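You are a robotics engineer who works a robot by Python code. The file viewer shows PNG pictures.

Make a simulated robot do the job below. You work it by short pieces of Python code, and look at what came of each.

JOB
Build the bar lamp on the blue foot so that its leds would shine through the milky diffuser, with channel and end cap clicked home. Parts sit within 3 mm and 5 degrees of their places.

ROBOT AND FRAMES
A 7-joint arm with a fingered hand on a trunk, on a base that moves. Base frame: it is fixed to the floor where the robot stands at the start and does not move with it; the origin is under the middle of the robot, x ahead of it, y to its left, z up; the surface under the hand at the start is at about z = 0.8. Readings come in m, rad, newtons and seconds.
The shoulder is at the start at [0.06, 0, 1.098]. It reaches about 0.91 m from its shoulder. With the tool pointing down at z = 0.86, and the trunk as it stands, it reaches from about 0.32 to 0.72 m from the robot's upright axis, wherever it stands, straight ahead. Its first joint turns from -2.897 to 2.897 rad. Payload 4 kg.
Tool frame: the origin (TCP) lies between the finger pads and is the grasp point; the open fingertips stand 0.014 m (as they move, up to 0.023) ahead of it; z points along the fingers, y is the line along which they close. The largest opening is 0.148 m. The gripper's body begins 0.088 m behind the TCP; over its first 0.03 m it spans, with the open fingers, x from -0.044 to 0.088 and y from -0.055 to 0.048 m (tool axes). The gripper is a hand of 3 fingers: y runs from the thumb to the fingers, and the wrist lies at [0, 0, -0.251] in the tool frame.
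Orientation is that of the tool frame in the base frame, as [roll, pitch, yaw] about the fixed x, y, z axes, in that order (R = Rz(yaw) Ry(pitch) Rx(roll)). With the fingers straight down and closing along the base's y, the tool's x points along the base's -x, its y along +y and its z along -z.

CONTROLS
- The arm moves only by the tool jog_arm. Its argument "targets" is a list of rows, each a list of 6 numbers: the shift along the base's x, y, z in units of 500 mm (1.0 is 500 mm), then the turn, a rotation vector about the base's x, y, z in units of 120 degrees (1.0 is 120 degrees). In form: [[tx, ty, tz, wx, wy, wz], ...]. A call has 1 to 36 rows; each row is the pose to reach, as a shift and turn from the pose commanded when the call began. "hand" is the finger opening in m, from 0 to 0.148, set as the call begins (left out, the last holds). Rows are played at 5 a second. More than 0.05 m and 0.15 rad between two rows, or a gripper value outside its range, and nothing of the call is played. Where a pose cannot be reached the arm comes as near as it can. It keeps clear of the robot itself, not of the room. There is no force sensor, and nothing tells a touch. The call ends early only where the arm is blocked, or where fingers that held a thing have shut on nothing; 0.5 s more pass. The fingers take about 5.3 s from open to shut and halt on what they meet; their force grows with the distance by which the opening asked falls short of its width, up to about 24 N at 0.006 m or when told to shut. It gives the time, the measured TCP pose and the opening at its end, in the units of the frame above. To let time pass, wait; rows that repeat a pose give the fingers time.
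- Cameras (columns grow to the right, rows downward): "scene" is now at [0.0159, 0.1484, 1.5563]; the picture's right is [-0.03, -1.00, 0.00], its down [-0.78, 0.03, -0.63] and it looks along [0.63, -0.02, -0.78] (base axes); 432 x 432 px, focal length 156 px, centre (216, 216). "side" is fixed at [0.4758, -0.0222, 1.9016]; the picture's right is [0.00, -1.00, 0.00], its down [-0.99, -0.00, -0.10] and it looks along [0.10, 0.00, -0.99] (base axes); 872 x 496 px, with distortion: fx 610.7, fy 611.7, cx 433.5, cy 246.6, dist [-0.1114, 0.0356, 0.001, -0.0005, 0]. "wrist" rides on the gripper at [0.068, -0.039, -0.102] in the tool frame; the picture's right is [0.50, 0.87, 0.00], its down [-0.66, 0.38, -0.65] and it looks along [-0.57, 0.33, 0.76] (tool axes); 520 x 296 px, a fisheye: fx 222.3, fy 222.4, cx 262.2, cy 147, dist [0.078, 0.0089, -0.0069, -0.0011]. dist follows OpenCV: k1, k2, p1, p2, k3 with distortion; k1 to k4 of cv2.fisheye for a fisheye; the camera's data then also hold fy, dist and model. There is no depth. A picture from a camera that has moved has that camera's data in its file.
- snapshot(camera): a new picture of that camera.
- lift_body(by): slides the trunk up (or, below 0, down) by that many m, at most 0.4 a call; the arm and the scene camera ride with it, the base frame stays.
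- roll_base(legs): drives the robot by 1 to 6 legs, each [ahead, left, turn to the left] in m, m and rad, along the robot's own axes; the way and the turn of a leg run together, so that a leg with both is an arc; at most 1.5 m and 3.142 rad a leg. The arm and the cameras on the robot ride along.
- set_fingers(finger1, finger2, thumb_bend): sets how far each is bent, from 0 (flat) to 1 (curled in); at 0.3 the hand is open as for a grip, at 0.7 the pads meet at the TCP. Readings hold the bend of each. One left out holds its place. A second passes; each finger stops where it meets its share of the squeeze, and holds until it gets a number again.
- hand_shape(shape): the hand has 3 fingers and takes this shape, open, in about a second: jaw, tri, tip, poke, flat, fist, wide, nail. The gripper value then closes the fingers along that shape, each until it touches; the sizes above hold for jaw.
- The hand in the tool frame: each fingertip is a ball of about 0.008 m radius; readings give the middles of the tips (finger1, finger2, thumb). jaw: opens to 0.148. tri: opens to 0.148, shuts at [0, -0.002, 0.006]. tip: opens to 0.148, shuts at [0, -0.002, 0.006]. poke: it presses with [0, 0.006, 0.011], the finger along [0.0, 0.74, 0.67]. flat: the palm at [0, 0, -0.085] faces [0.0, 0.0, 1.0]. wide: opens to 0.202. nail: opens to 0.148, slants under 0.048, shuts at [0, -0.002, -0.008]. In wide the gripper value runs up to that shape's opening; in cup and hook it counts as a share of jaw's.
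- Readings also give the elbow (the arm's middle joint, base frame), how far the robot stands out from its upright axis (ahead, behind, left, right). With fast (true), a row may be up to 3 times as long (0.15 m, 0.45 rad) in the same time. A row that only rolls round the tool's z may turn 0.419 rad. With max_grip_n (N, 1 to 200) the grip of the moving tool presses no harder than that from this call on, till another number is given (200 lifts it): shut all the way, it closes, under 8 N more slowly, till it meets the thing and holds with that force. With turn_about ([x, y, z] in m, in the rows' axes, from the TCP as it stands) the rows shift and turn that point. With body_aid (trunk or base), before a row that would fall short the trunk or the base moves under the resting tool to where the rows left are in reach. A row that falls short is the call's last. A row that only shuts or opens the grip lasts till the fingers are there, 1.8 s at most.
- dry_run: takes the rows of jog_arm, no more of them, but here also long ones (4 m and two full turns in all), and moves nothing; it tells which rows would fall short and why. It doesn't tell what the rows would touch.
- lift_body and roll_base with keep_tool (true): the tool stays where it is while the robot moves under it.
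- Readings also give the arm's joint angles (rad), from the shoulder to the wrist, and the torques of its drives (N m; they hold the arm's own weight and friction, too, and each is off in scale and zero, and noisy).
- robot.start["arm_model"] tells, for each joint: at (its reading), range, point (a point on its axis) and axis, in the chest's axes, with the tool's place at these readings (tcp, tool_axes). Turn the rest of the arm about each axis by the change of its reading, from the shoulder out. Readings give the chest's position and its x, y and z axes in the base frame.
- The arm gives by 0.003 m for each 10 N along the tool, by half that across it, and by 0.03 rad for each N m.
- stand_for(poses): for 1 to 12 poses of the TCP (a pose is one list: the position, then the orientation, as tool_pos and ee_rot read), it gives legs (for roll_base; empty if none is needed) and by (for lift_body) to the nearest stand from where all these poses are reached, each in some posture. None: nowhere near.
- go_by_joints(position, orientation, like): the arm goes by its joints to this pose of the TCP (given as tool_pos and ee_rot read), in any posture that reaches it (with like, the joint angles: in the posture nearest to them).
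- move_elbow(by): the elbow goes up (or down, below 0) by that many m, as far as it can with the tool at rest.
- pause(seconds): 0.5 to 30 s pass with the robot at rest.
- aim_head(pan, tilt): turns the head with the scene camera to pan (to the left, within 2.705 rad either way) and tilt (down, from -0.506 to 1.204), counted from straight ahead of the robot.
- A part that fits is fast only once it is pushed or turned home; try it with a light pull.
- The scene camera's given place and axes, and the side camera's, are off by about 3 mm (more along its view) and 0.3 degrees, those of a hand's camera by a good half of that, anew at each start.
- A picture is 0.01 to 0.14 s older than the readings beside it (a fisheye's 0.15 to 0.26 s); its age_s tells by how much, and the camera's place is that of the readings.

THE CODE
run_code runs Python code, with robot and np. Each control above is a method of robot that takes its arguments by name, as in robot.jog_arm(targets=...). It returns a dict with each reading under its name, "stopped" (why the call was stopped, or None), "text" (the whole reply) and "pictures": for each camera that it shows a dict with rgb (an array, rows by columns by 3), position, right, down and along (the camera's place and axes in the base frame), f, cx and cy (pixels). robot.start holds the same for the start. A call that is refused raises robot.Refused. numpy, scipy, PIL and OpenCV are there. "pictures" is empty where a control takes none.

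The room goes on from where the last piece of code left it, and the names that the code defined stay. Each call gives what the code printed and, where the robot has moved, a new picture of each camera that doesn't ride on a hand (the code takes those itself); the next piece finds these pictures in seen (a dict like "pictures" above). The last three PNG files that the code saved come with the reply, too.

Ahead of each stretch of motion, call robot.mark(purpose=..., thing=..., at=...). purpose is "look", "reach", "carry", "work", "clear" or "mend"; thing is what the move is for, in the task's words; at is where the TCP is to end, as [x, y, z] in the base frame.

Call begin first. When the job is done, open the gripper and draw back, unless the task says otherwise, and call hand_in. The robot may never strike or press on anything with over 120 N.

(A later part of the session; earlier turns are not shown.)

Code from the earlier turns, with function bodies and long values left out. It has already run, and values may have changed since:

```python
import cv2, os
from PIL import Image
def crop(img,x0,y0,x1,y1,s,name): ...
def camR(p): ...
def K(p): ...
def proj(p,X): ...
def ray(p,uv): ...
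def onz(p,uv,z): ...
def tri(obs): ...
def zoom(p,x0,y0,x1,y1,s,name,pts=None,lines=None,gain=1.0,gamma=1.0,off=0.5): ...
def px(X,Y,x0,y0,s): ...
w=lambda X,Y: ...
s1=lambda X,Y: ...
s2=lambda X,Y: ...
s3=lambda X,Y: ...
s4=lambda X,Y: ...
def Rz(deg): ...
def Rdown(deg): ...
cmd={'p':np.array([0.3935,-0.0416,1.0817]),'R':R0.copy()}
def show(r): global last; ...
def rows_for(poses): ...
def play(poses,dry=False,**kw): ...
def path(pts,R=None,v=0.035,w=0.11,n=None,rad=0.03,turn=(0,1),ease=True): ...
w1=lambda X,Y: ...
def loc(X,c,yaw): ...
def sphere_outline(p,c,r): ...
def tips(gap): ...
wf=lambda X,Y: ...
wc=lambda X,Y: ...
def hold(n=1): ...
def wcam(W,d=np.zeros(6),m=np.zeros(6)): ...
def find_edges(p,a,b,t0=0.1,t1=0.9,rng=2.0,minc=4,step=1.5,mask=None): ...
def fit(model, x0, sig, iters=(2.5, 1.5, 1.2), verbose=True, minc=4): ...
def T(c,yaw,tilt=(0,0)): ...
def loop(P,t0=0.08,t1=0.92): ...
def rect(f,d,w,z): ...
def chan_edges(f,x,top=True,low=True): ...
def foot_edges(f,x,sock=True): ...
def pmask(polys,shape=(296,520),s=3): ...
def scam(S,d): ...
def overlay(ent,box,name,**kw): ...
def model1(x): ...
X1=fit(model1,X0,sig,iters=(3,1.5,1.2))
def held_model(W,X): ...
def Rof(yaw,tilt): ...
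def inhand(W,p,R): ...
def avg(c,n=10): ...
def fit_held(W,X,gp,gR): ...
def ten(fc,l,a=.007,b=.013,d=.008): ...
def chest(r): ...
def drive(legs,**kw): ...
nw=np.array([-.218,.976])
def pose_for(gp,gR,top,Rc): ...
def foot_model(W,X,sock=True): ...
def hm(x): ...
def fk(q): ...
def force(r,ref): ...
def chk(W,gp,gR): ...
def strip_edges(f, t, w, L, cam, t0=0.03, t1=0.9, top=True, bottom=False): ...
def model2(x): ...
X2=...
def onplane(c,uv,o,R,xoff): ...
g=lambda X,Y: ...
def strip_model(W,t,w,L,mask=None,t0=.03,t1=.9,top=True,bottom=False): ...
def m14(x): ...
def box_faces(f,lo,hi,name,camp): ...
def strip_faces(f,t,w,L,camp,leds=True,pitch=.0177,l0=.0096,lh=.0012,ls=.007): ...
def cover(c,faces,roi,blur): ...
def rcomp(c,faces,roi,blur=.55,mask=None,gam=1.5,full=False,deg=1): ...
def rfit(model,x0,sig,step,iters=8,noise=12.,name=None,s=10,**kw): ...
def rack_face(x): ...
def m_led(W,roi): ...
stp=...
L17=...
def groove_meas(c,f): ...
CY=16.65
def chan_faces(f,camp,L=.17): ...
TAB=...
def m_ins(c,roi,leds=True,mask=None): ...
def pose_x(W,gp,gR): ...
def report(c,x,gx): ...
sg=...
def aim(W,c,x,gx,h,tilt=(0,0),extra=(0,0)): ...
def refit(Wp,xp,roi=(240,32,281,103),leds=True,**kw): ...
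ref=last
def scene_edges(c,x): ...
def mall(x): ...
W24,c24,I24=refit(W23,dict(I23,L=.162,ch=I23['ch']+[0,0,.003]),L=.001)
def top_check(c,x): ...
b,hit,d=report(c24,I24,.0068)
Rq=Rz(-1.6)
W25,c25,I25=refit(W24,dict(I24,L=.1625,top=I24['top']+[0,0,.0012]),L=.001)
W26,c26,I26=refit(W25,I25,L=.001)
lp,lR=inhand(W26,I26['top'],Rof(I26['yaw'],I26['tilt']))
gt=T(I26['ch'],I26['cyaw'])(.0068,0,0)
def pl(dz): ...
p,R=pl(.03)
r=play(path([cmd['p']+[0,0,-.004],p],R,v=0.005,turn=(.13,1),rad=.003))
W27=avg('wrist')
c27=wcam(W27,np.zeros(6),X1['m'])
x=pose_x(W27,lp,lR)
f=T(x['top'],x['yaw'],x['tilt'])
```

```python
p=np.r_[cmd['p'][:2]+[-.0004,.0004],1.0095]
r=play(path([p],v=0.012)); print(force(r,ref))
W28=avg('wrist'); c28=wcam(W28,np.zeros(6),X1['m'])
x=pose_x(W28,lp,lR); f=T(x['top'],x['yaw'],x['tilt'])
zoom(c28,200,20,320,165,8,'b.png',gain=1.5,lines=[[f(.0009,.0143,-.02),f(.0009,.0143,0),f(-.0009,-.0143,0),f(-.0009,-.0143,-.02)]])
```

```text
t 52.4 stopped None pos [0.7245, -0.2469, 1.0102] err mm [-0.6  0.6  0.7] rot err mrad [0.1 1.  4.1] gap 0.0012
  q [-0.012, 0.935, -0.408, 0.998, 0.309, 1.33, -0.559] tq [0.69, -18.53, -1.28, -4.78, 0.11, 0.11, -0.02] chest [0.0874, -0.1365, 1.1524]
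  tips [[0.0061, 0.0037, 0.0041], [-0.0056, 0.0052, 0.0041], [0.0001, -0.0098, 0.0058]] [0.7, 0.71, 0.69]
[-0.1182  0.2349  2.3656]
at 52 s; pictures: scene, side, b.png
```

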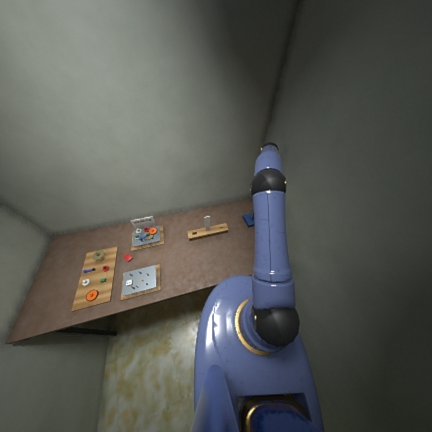

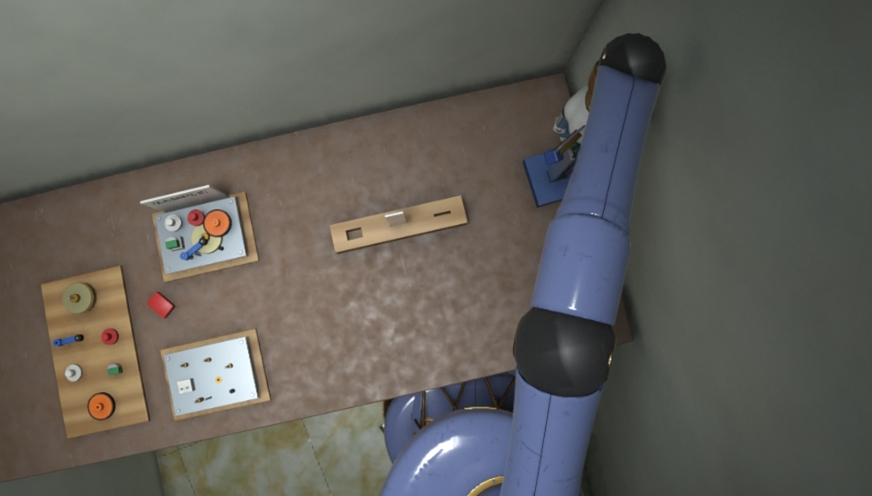

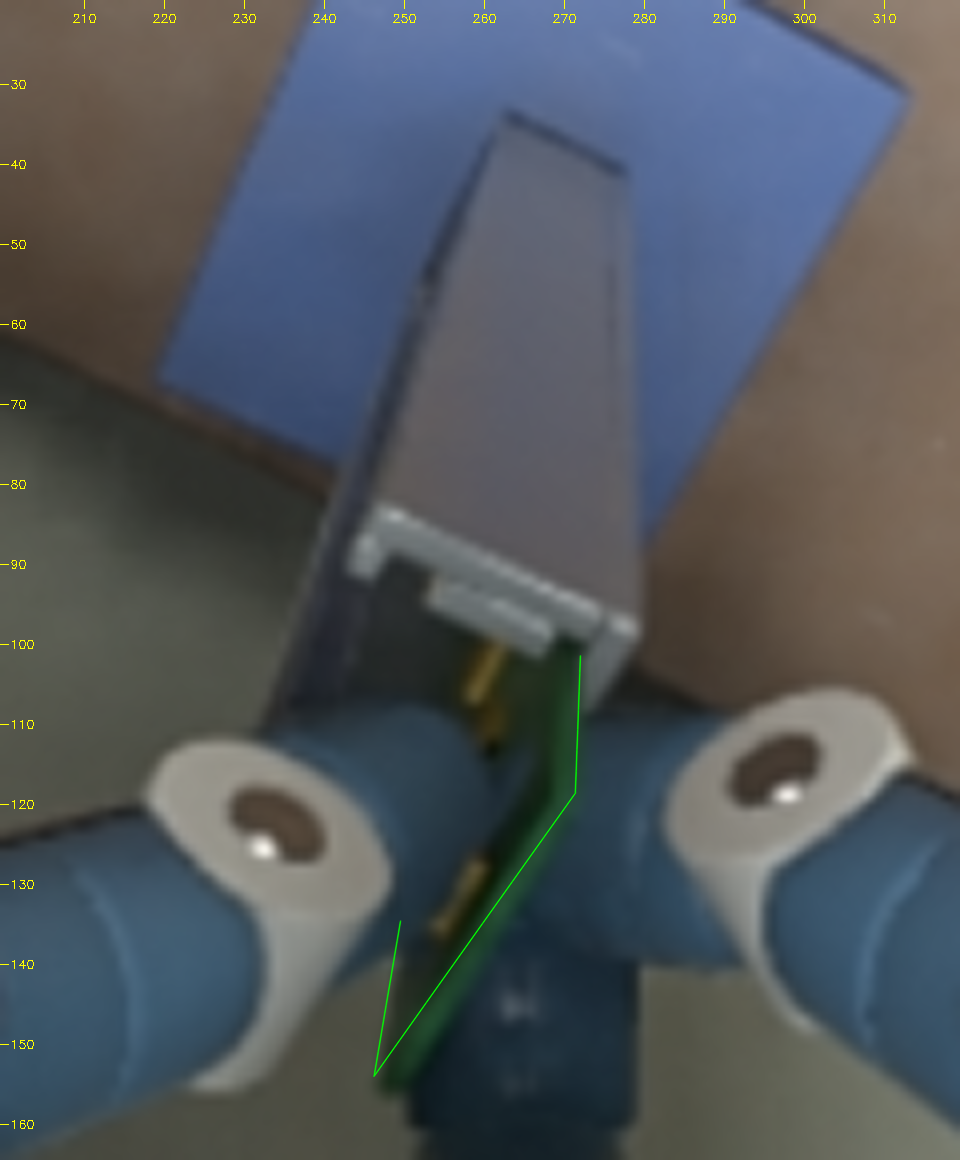

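```python
robot.mark(purpose='clear',thing='led strip',at=list(cmd['p']+[0,0,.02]))
r=play(hold(3)+path([cmd['p']+[0,0,.015]],n=4),hand=0.03)
W29=avg('wrist'); c29=wcam(W29,np.zeros(6),X1['m'])
zoom(c29,215,60,295,145,13,'b.png',gain=1.8)
```

```text
t 55.2 stopped None pos [0.7246, -0.2452, 1.0248] err mm [-0.5  2.3  0.3] rot err mrad [ 0.5 -1.   4. ] gap 0.0307
  q [-0.01, 0.922, -0.408, 0.977, 0.302, 1.363, -0.553] tq [0.48, -19.81, -1.57, -5.56, 0.02, 0.23, 0.04] chest [0.0875, -0.1365, 1.1523]
  tips [[0.0202, 0.0118, 0.0064], [-0.0199, 0.0117, 0.0054], [0.0001, -0.0232, 0.0059]] [0.62, 0.62, 0.62]
at 55 s; pictures: scene, side, b.png
```

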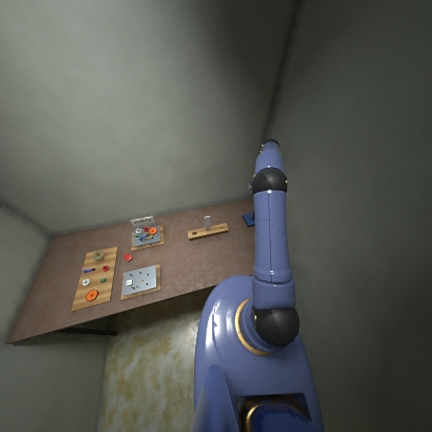

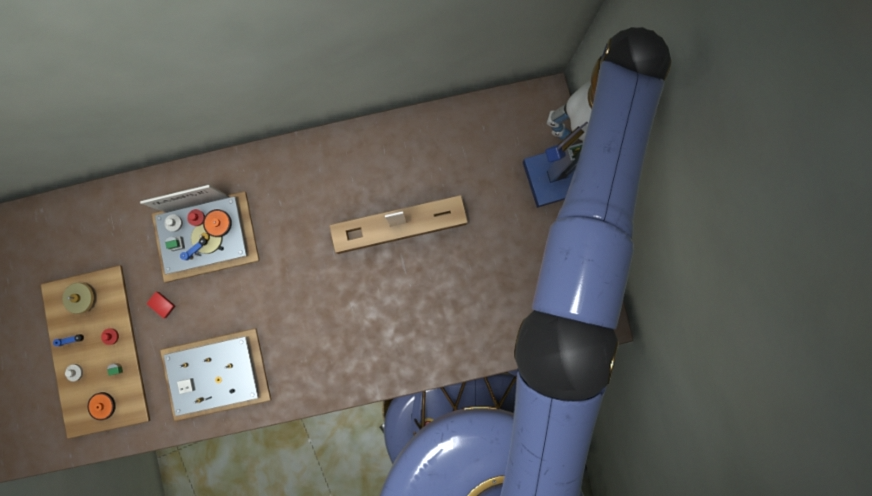

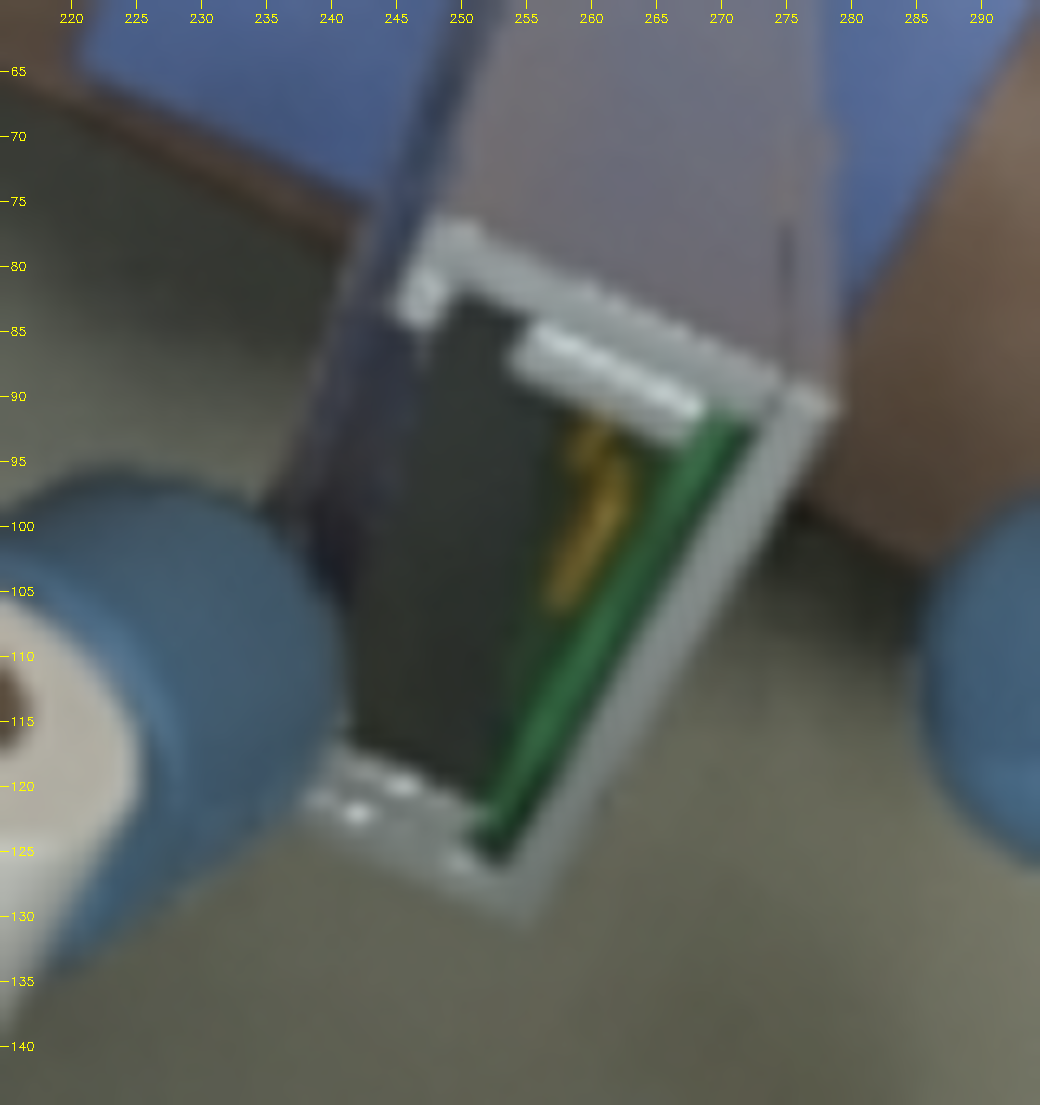

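```python
pg=X2['dif']+Rz(13)@[.0028,0,-.0042]+[.0005,-.0012,-.0005]
robot.mark(purpose='reach',thing='diffuser',at=list(pg))
pp=path([cmd['p']+[-.01,.03,.01],pg+[0,0,.065],pg+[0,0,.028]],Rdown(13.2-90),rad=0.035)
pp+=[(pg+[0,0,z],pp[-1][1]) for z in(.021,.013,.006,.0015,0)]; play(pp,dry=True)
r=play(pp,hand=0.026)
W30=avg('wrist'); S30=avg('side'); C30=avg('scene')
D0=dict(top=X2['dif']+[.0005,-.0012,-.0005],yaw=13.3,tilt=X2['dtilt'])
overlay(strip_model(W30,.003,.0286,.135)(D0)[0],(205,35,320,175,8),'b.png',gain=1.2)
zoom(S30,535,130,605,195,14,'a.png',gain=1.6)
```

```text
every row is in reach
fingertips at the last pose, as now bent (base frame): [[0.631, 0.061, 0.961], [0.64, 0.022, 0.961], [0.601, 0.033, 0.961]]
t 59.2 stopped None pos [0.6231, 0.0397, 0.9665] err mm [-0.3  1.8  0.7] rot err mrad [-2.8 -1.3 -2.2] gap 0.0266
  q [-0.607, 0.688, -0.356, 1.606, 0.281, 0.899, -0.079] tq [0.18, -17.44, -1.48, -4.55, 0.06, 0.04, 0.03] chest [0.0877, -0.1355, 1.1527]
  tips [[0.0183, 0.0103, 0.0057], [-0.0181, 0.0098, 0.0057], [0.0001, -0.0208, 0.005]] [0.63, 0.63, 0.62]
at 59 s; pictures: scene, side, b.png, a.png
```

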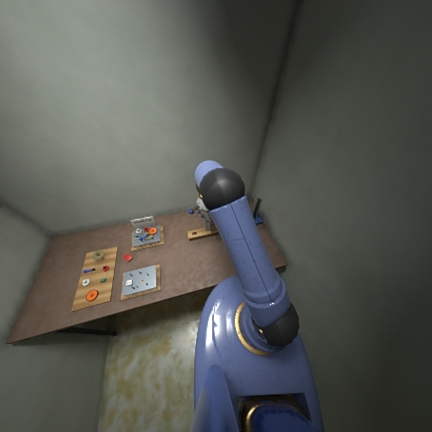

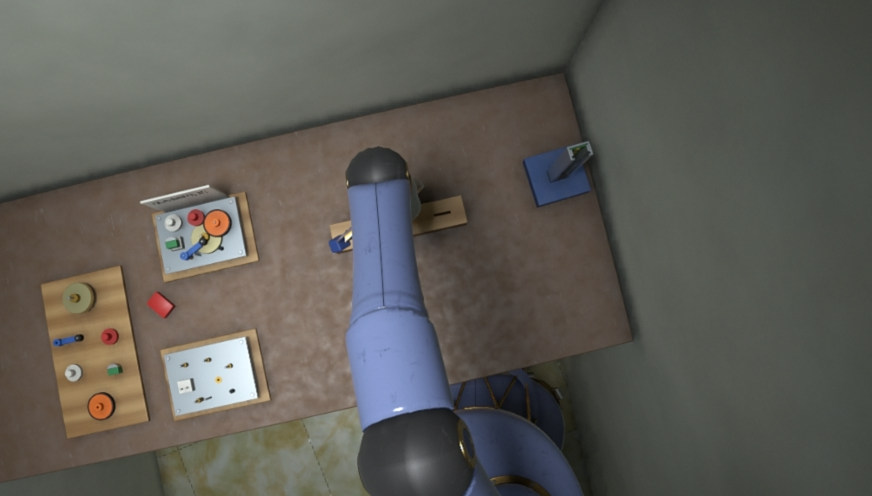

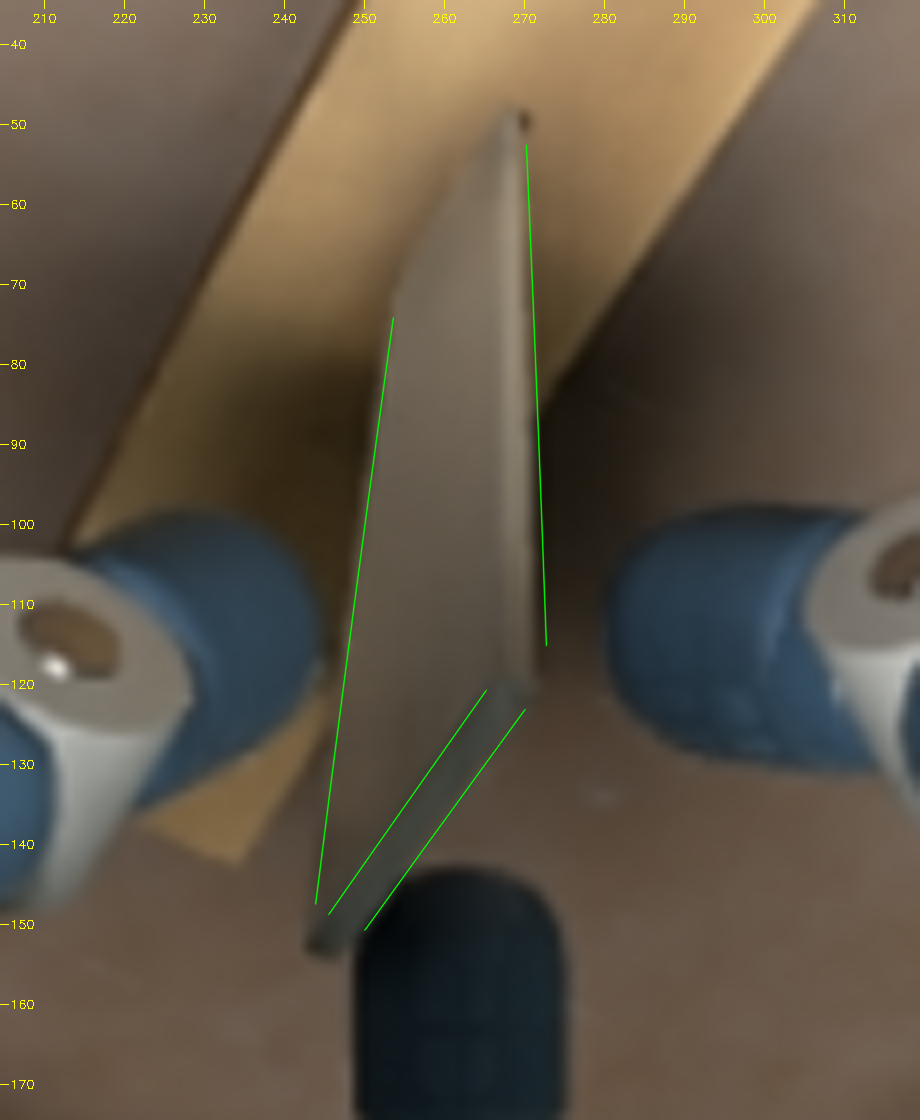

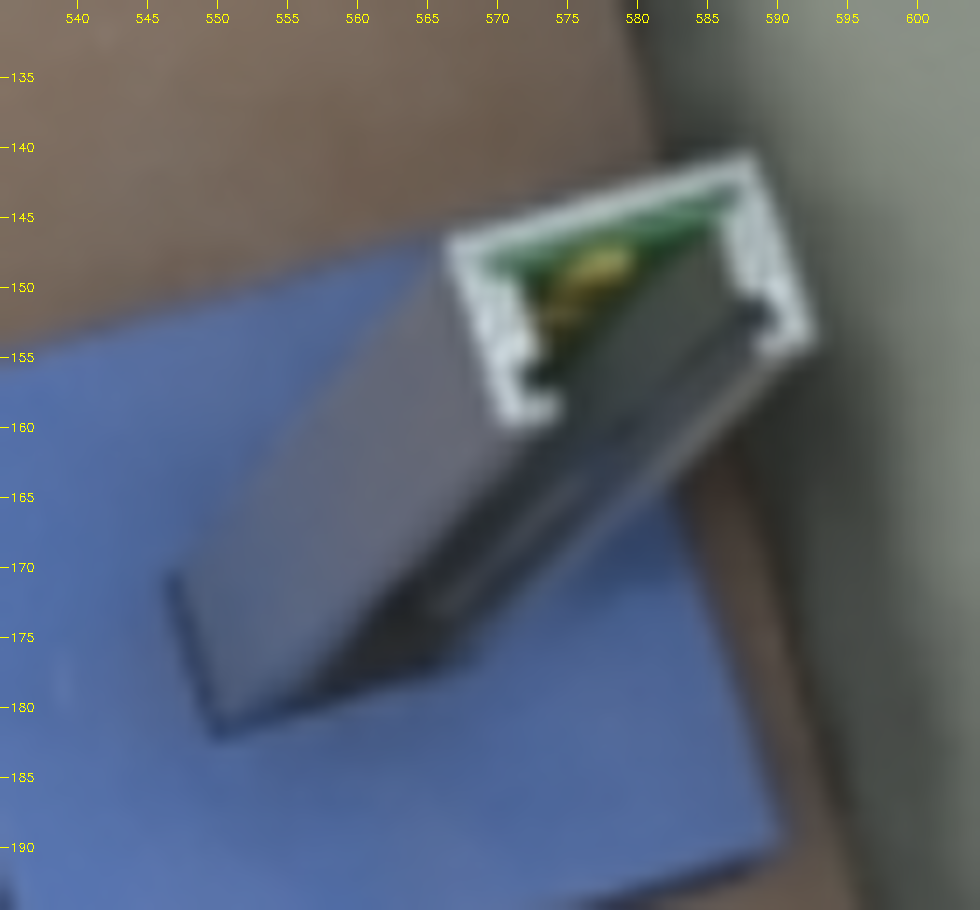

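```python
r=play(hold(1),hand=0.0,max_grip_n=10)
pgd=cmd['p'].copy()
robot.mark(purpose='carry',thing='diffuser',at=[0.713,-0.251,1.010])
r=play(path([pgd+[0.0018,0.0004,.05]],v=0.009))
W31=avg('wrist',16); c31=wcam(W31,np.zeros(6),X1['m'])
zoom(W31,205,20,320,175,7,'a.png',gain=1.3)
```

```text
t 60.7 stopped None pos [0.6231, 0.0397, 0.9666] err mm [-0.3  1.8  0.8] rot err mrad [-2.8 -1.3 -4.2] gap 0.0018
  q [-0.607, 0.686, -0.358, 1.606, 0.281, 0.899, -0.079] tq [0.15, -16.97, -1.51, -4.82, 0.06, 0.08, 0.03] chest [0.0877, -0.1355, 1.1526]
  tips [[0.0061, 0.0035, 0.0052], [-0.0056, 0.0035, 0.0062], [-0.0002, -0.0099, 0.0061]] [0.7, 0.7, 0.69]
t 62.6 stopped None pos [0.6243, 0.04, 1.017] err mm [-0.9  1.7  1.2] rot err mrad [-2.3 -3.2 -4.2] gap 0.0017
  q [-0.618, 0.613, -0.374, 1.56, 0.246, 1.014, -0.052] tq [0.35, -16.05, -1.38, -5.5, 0.1, 0.14, 0.0] chest [0.0877, -0.1355, 1.1526]
  tips [[0.0061, 0.0035, 0.0052], [-0.0056, 0.0035, 0.0062], [-0.0002, -0.0099, 0.0061]] [0.7, 0.7, 0.69]
at 63 s; pictures: scene, side, a.png
```

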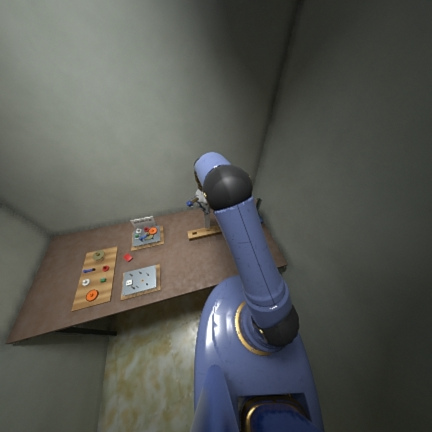

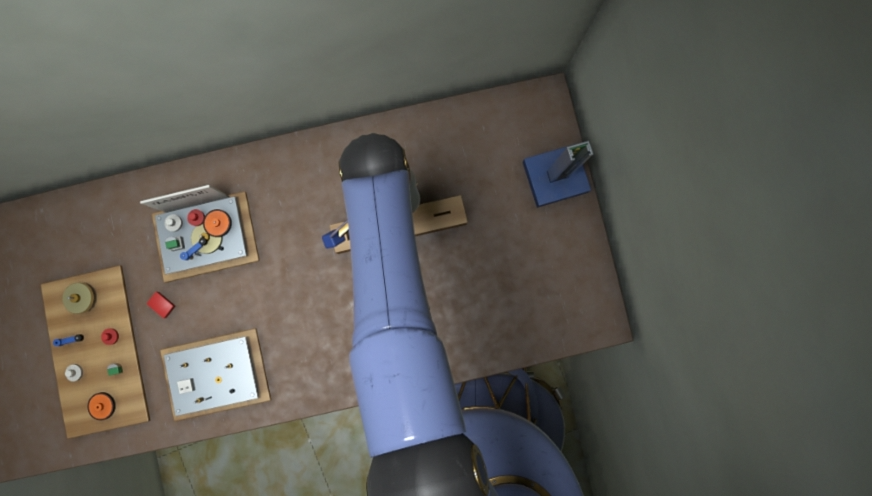

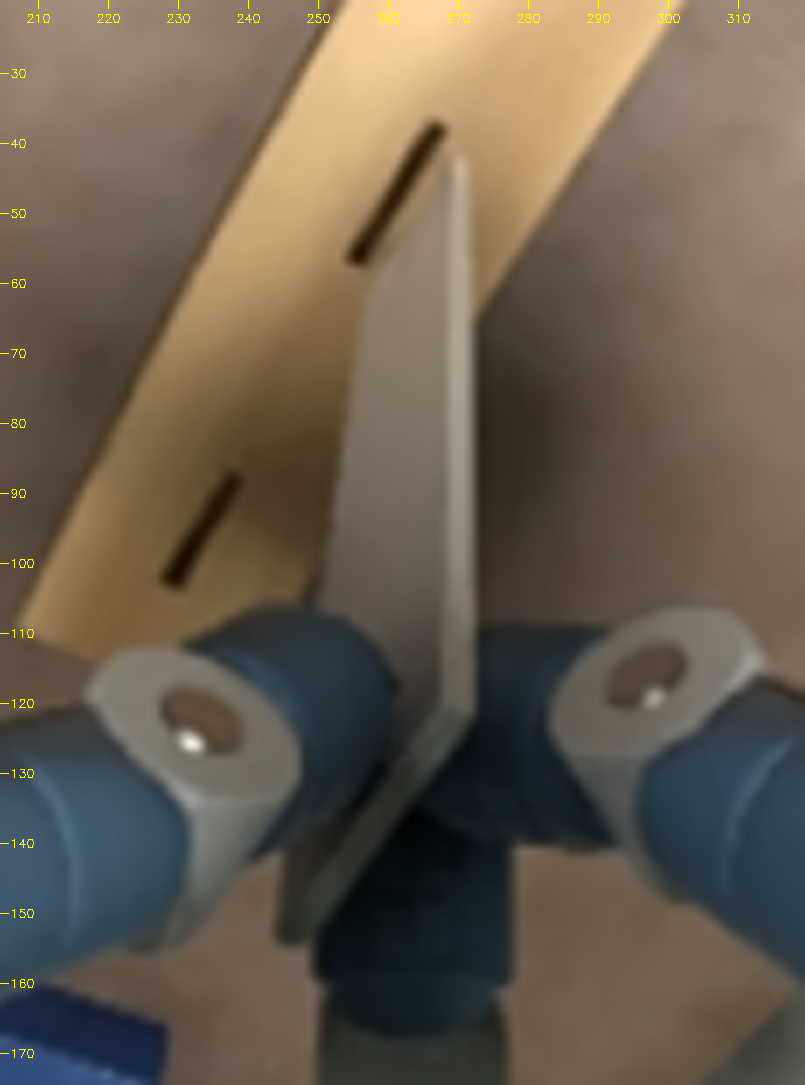

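```python
mkT=np.zeros((296,520),np.uint8)
cv2.fillPoly(mkT,[np.int32([(230,100),(257,104),(263,115),(262,124),(257,133),(250,140),(230,145)])],1); mkT[141:,:244]=1; mkT[154:,:251]=1; mkT=mkT>0
def top_ent(c,x): return (c,strip_faces(T(x['top'],x['yaw'],x['tilt']),x['t'],x['w'],x['L'],c['position'],False),(245,111,277,153),mkT)
def m_dif(c,roi):
    def mod(x):
        f=rack_face(x); F=box_faces(f,(-.025,-.12,-.033),(.025,.12,0),'r',c['position'])
        F+=[(np.array([f(x['sl'][0]+a*.002,x['sl'][1]+b*.015,0) for a,b in((-1,-1),(-1,1),(1,1),(1,-1))]),'slot')]
        return [top_ent(c,x),(c,F+strip_faces(T(x['top'],x['yaw'],x['tilt']),x['t'],x['w'],x['L'],c['position'],False),roi,None)]
    return mod
x0=dict(L17,top=D0['top']+[.0014,.0004,.05],yaw=13.3,tilt=np.array([0.3,-2.]),t=.003,w=.0288,L=.164,blur=.6,sl=np.zeros(2))
D31=rfit(m_dif(c31,(246,32,278,104)),x0,dict(top=np.array([.002,.002,.001]),yaw=2,tilt=2,L=.0015,t=.0003,w=.0005,rk=.003,sl=.002,blur=.2),stp,name='b.png',s=12,deg=2)
c,F,roi,mk=top_ent(c31,D31); M,I=rcomp(c,F,roi,.6,mk,full=True,deg=2)
Image.fromarray(np.clip(cv2.resize(np.concatenate([I*2,M*2,128+4*(I-M)],1),None,fx=14,fy=14,interpolation=cv2.INTER_CUBIC),0,255).astype(np.uint8)).save('a.png')
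```

```text
it 4 rms 3.742512524248581
  top [ 622.63   36.87 1021.53] +- [0.11 0.15 0.19]
  yaw 13.56 +- [0.27]
  tilt [ 1.02 -1.8 ] +- [0.08 0.07]
  L 164.11 +- [0.92]
  t 2.74 +- [0.07]
  w 28.99 +- [0.33]
  rk [ 1.06 -0.21] +- [0.17 0.57]
  sl [-0.07 -1.67] +- [0.14 0.57]
  blur 0.69 +- [0.03]
at 63 s; pictures: b.png, a.png
```

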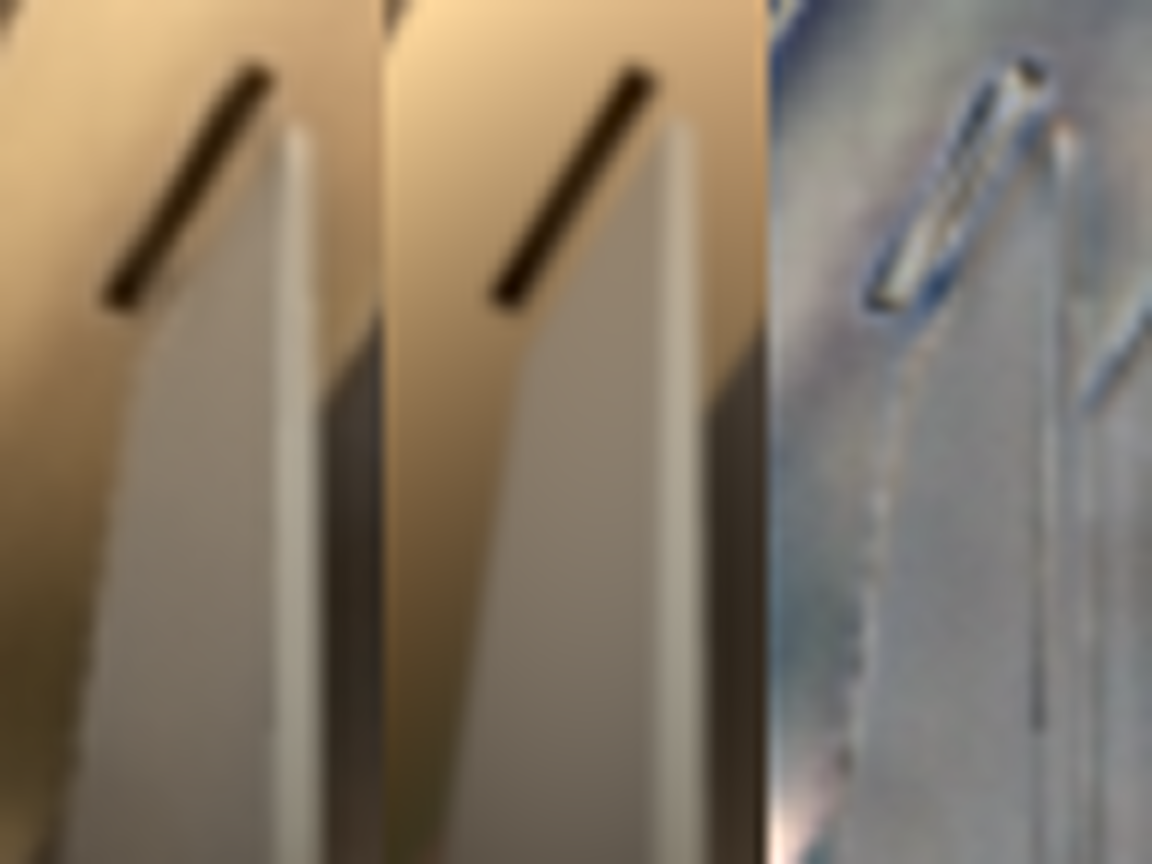

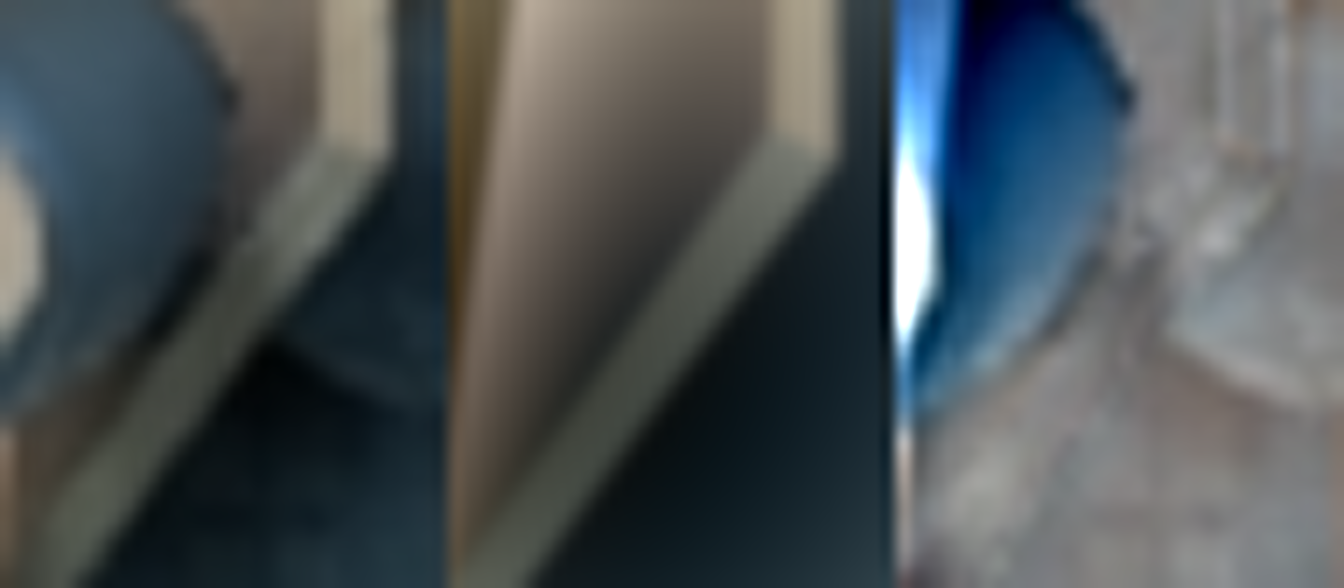

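```python
dp,dR=inhand(W31,D31['top'],Rof(D31['yaw'],D31['tilt']))
CHc=np.array([.7168,-.2502,.9928])
p,R=pose_for(dp,dR,CHc+Rz(16.2)@[-.0064-.0008,.0015,.164+.010],Rz(16.1)); print(p)
pp=path([[0.645,-0.02,1.175],p+[-.004,.015,.018],p+[0,0,.003]],R,rad=0.07,v=0.03,turn=(0,.9))+[(p+[0,0,.001],R),(p,R)]; play(pp,dry=True)
r=play(pp); ref=r
def m_ins2(c,roi):
    def mod(x):
        cp=c['position']; f=T(x['ch'],x['cyaw']); CF=chan_faces(f,cp); i=[k for k,(P,n) in enumerate(CF) if n.startswith('Nb')][-1]+1
        LF=[(P,'g'+n[0]+('z' if n=='sz' else '')) for P,n in strip_faces(T(f(.0066,0,-.0015),x['cyaw']),.0017,.0286,.164,cp)]
        F=[(TAB+np.r_[nw*x['tb'],0],'tab')]+box_faces(T([*x['fo'],x['ch'][2]-.17],CY),(-.045,-.05,-.0245),(.045,.05,0),'fo',cp)+CF[:i]+LF+CF[i:]
        F+=strip_faces(T(x['top'],x['yaw'],x['tilt']),x['t'],x['w'],x['L'],cp,False)
        return [top_ent(c,x),(c,F,roi,None)]
    return mod
def refit2(Wp,xp,roi=(246,33,292,104),W=None,**kw):
    W=avg('wrist',16) if W is None else W; c=wcam(W,np.zeros(6),X1['m'])
    x0=dict(xp,**pose_x(W,*inhand(Wp,xp['top'],Rof(xp['yaw'],xp['tilt']))))
    s=dict(sg,L=.001); s.update(kw); s.pop('lh')
    x=rfit(m_ins2(c,roi),x0,s,stp,name='a.png',s=11,deg=2); report(c,x,-.0064); zoom(c,246,32,292,82,22,'b.png',gain=1.3)
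    return W,c,x
W32,c32,I32=refit2(W31,dict(D31,ch=CHc,cyaw=16.2,fo=CHc[:2],tb=-.006))
```

```text
[ 0.7118 -0.2494  1.1609]
every row is in reach
fingertips at the last pose, as now bent (base frame): [[0.714, -0.242, 1.157], [0.717, -0.254, 1.156], [0.702, -0.252, 1.156]]
t 66.9 stopped None pos [0.712, -0.2485, 1.1614] err mm [0.2 0.9 0.5] rot err mrad [ 0.7 -2.6 -0.8] gap 0.0012
  q [0.01, 0.773, -0.417, 0.815, 0.255, 1.609, -0.583] tq [0.21, -19.16, -1.22, -5.37, 0.02, 0.04, 0.01] chest [0.0879, -0.1367, 1.151]
  tips [[0.0067, 0.0041, 0.0055], [-0.0056, 0.0035, 0.0062], [-0.0002, -0.0099, 0.0061]] [0.7, 0.7, 0.69]
it 7 rms 3.3988245872671223
  top [ 708.98 -250.46 1167.39] +- [0.16 0.17 0.29]
  yaw 15.69 +- [0.17]
  tilt [-1.09 -0.84] +- [0.08 0.05]
  L 164.26 +- [0.84]
  ch [ 716.63 -249.57  991.37] +- [0.1  0.07 0.39]
  cyaw 16.48 +- [0.17]
  fo [ 715.56 -249.28] +- [0.3  0.23]
  tb -15.83 +- [0.25]
  blur 0.6 +- [0.02]
bottom rel groove [[ 1.1861 -1.8411 11.814 ]] ray hit [[ 2.7478 -5.1743  0.    ]] dyaw -0.7830211152899818 tilt [-1.0912 -0.8447]
at 67 s; pictures: scene, side, a.png, b.png
```

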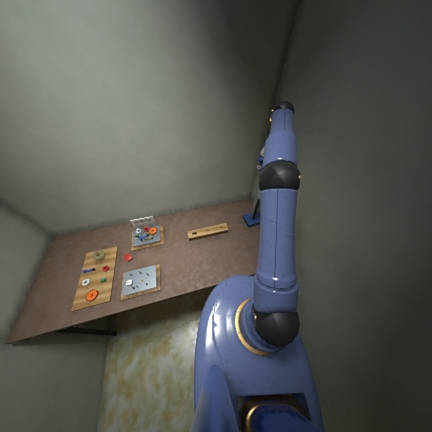

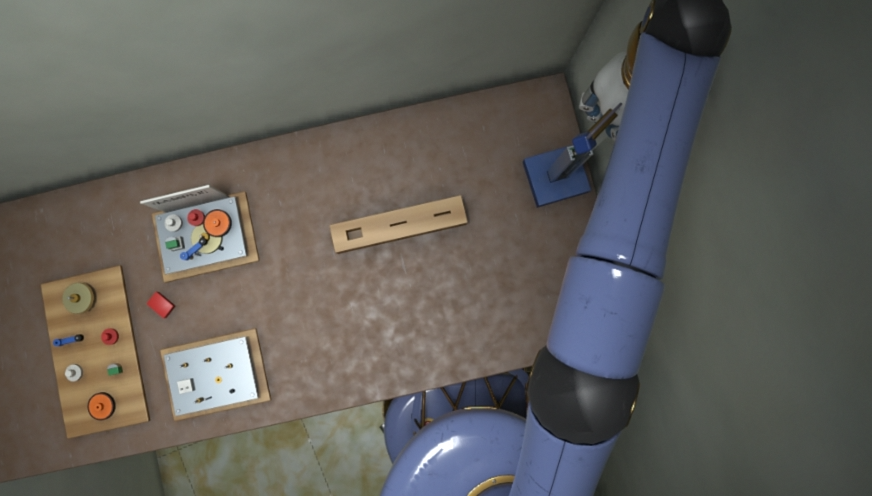

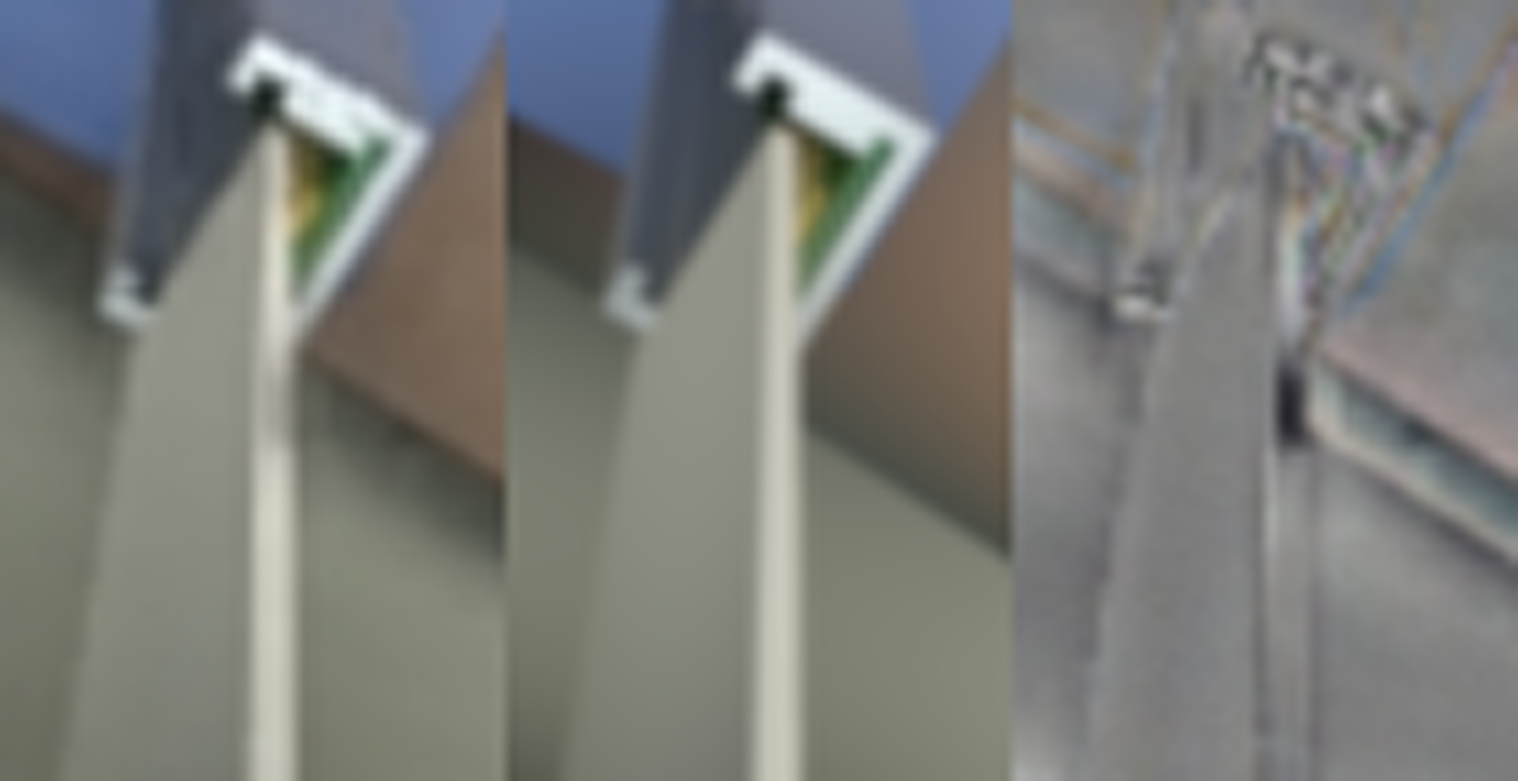

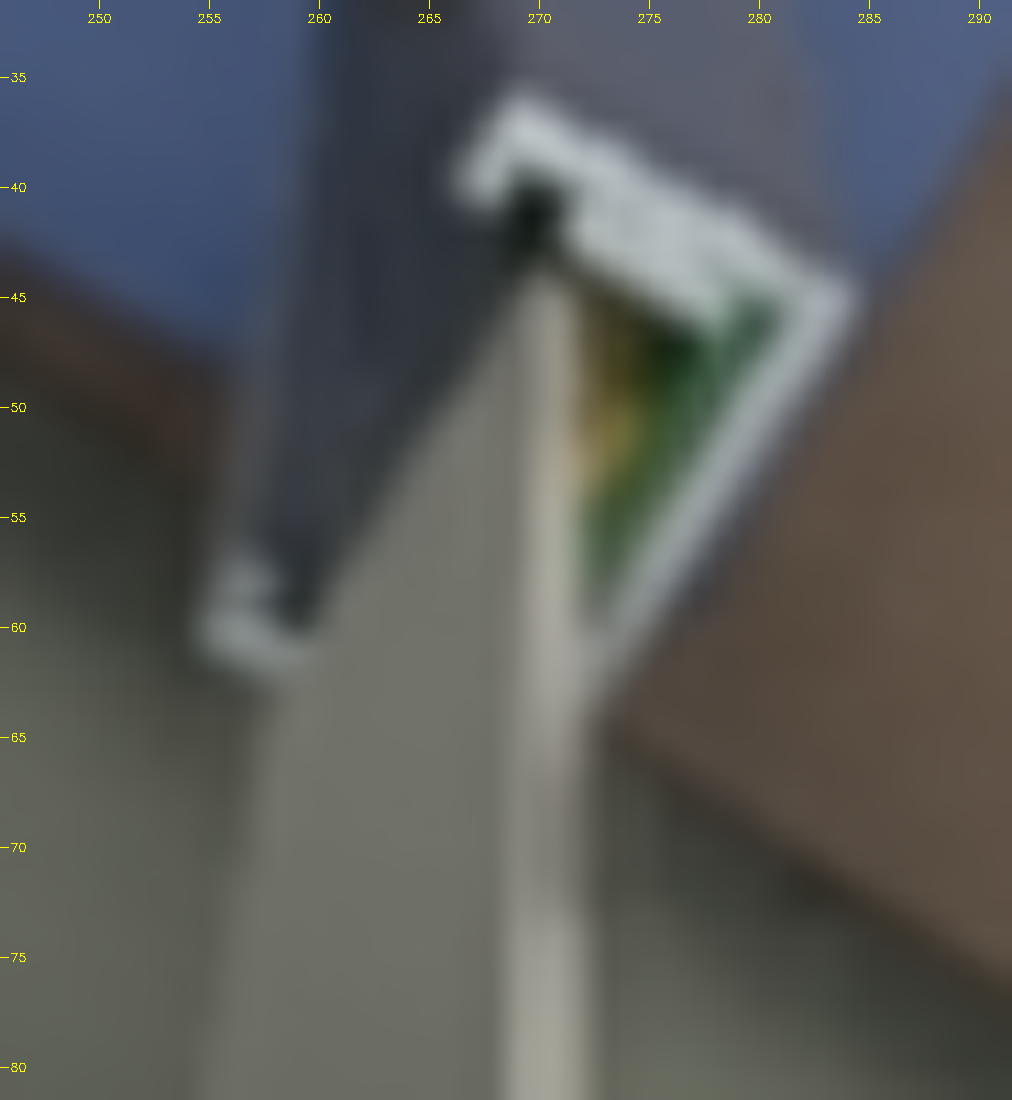

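```python
b,hit,d=report(c32,I32,-.0064); Rq=Rz(.7)
p=b+Rq@(cmd['p']-b)+Rz(CY)@[-.0015,.0024,-.0082]; print(p-cmd['p'])
r=play([(q,Rq@cmd['R']) for q,_ in path([p],n=4)]); print(force(r,ref))
W33,c33,I33=refit2(W32,dict(I32,tb=-.002,ch=I32['ch']+[0,0,.001]))
```

```text
bottom rel groove [[ 1.1861 -1.8411 11.814 ]] ray hit [[ 2.7478 -5.1743  0.    ]] dyaw -0.7830211152899818 tilt [-1.0912 -0.8447]
[-0.0022  0.0019 -0.0082]
t 68.1 stopped None pos [0.7095, -0.2467, 1.1536] err mm [-0.1  0.8  0.9] rot err mrad [-1.2 -3.2  0. ] gap 0.0012
  q [-0.026, 0.766, -0.471, 0.869, 0.288, 1.576, -0.616] tq [0.19, -18.49, -1.36, -5.35, 0.04, 0.04, 0.03] chest [0.088, -0.1368, 1.1511]
  tips [[0.0067, 0.0041, 0.0055], [-0.0056, 0.0035, 0.0062], [-0.0002, -0.0099, 0.0061]] [0.7, 0.7, 0.69]
[-0.0325  0.0322  0.6038]
it 3 rms 3.4178591857277794
  top [ 707.   -248.77 1159.01] +- [0.12 0.13 0.25]
  yaw 16.56 +- [0.15]
  tilt [-1.16 -0.92] +- [0.07 0.04]
  L 165.57 +- [0.78]
  ch [ 716.51 -249.7   992.01] +- [0.1  0.07 0.38]
  cyaw 16.28 +- [0.17]
  fo [ 714.88 -249.39] +- [0.34 0.33]
  tb -2.47 +- [0.34]
  blur 0.56 +- [0.02]
bottom rel groove [[0.1871 0.2167 1.4799]] ray hit [[ 0.3902 -0.1976  0.    ]] dyaw 0.282399181384438 tilt [-1.16   -0.9152]
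at 68 s; pictures: scene, side, a.png, b.png
```

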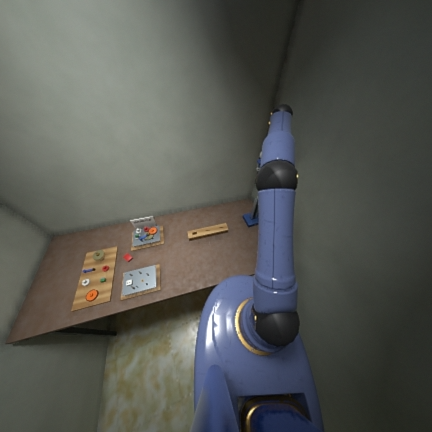

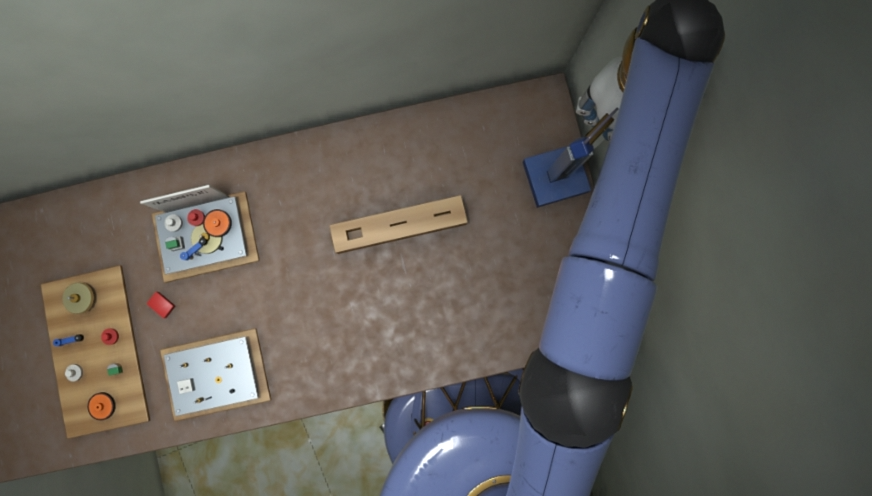

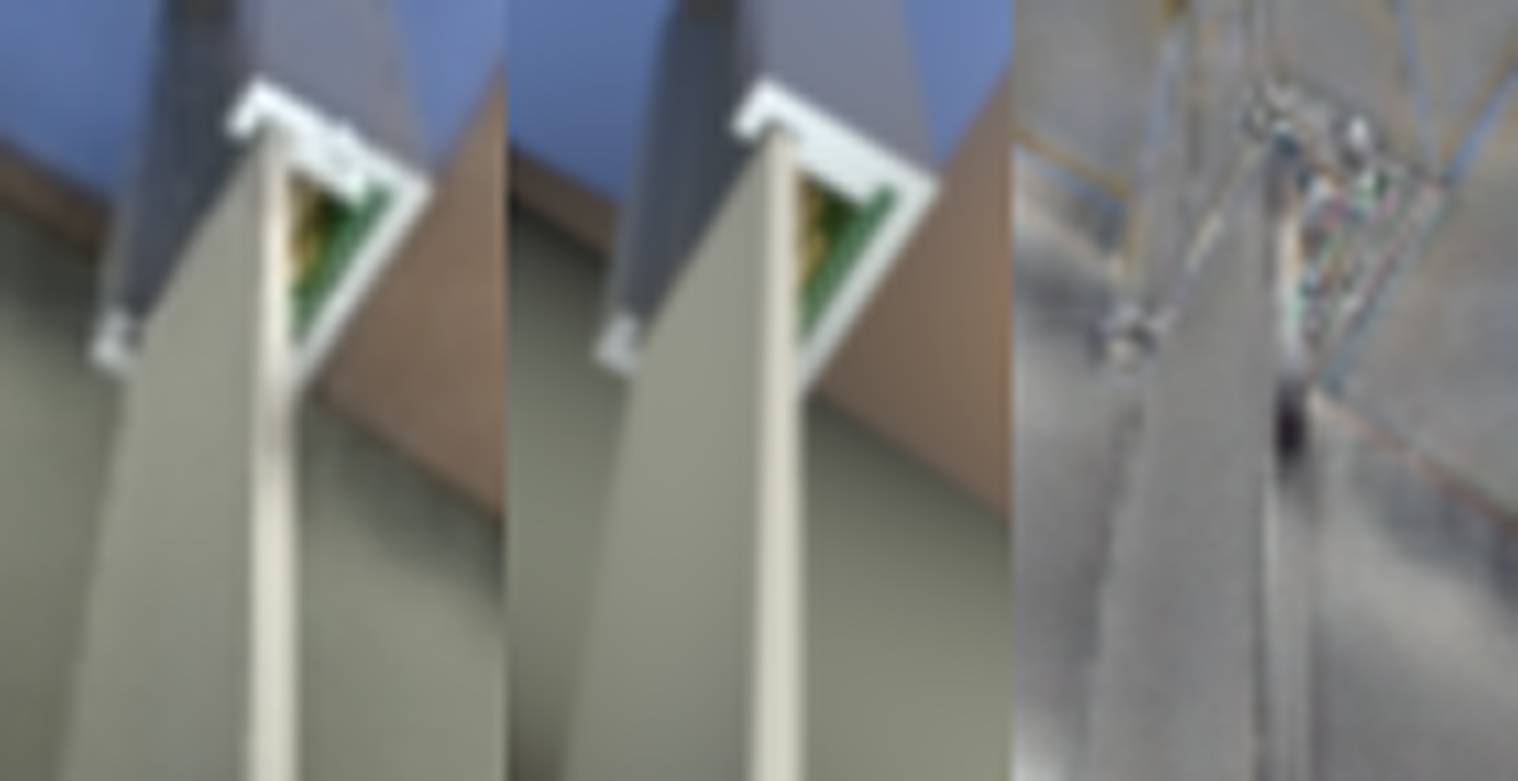

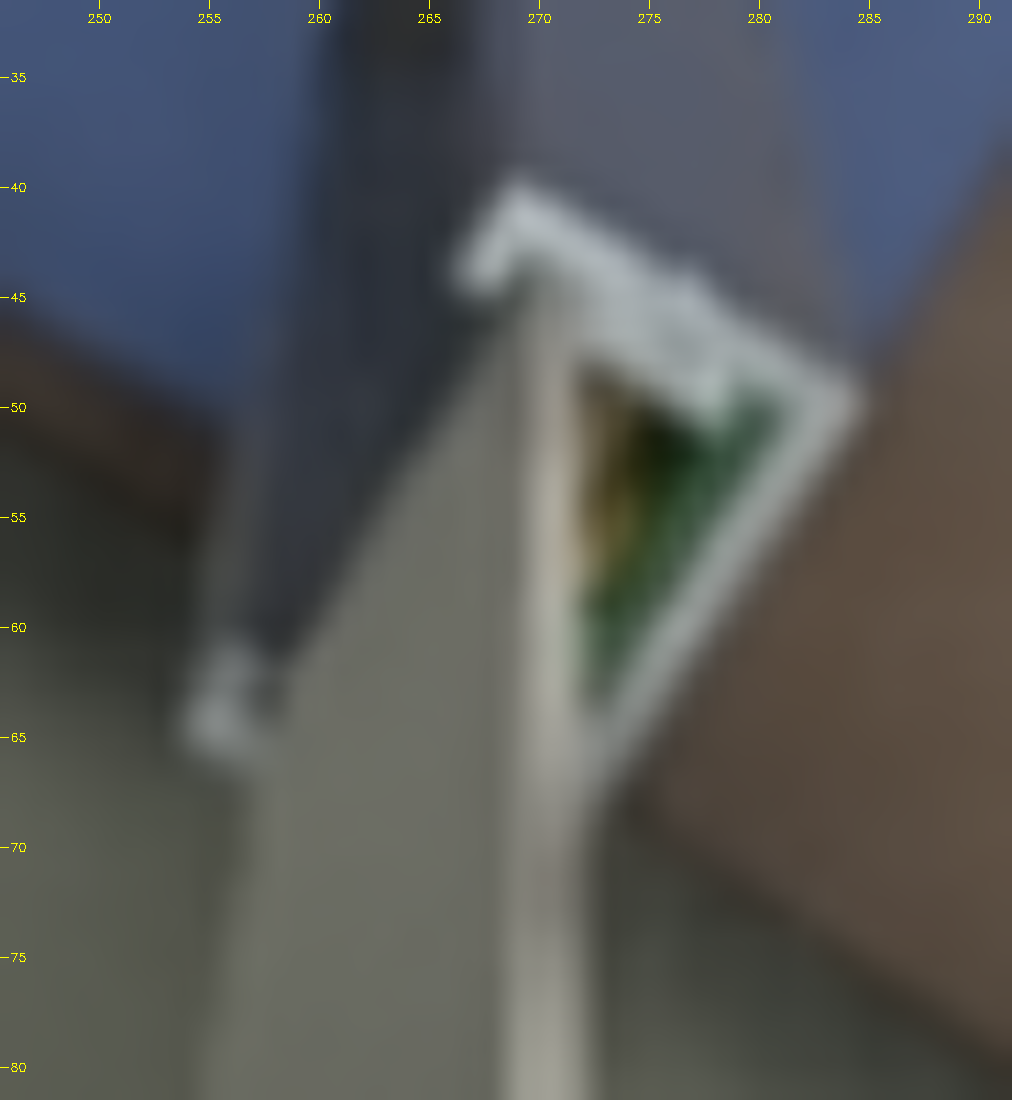

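```python
ref=last
p=cmd['p']+Rz(CY)@[-.00012,-.00015,0]; R=cmd['R']
r=play([(p+[0,0,-z],R) for z in(.0008,.002,.0037,.0053)]); print(force(r,ref))
W34=avg('wrist'); zoom(W34,246,32,292,82,22,'b.png',gain=1.3)
```

```text
t 69.0 stopped None pos [0.7101, -0.2466, 1.1478] err mm [0.5 1.1 0.4] rot err mrad [ 0.7 -2.6  0. ] gap 0.0012
  q [-0.03, 0.763, -0.469, 0.892, 0.286, 1.557, -0.618] tq [-0.07, -19.21, -1.55, -5.5, 0.01, 0.1, 0.02] chest [0.0881, -0.1368, 1.1511]
  tips [[0.0067, 0.0041, 0.0055], [-0.0056, 0.0035, 0.0062], [-0.0002, -0.0099, 0.0061]] [0.7, 0.7, 0.69]
[ 0.2602 -0.0711 -1.181 ]
at 69 s; pictures: scene, side, b.png
```

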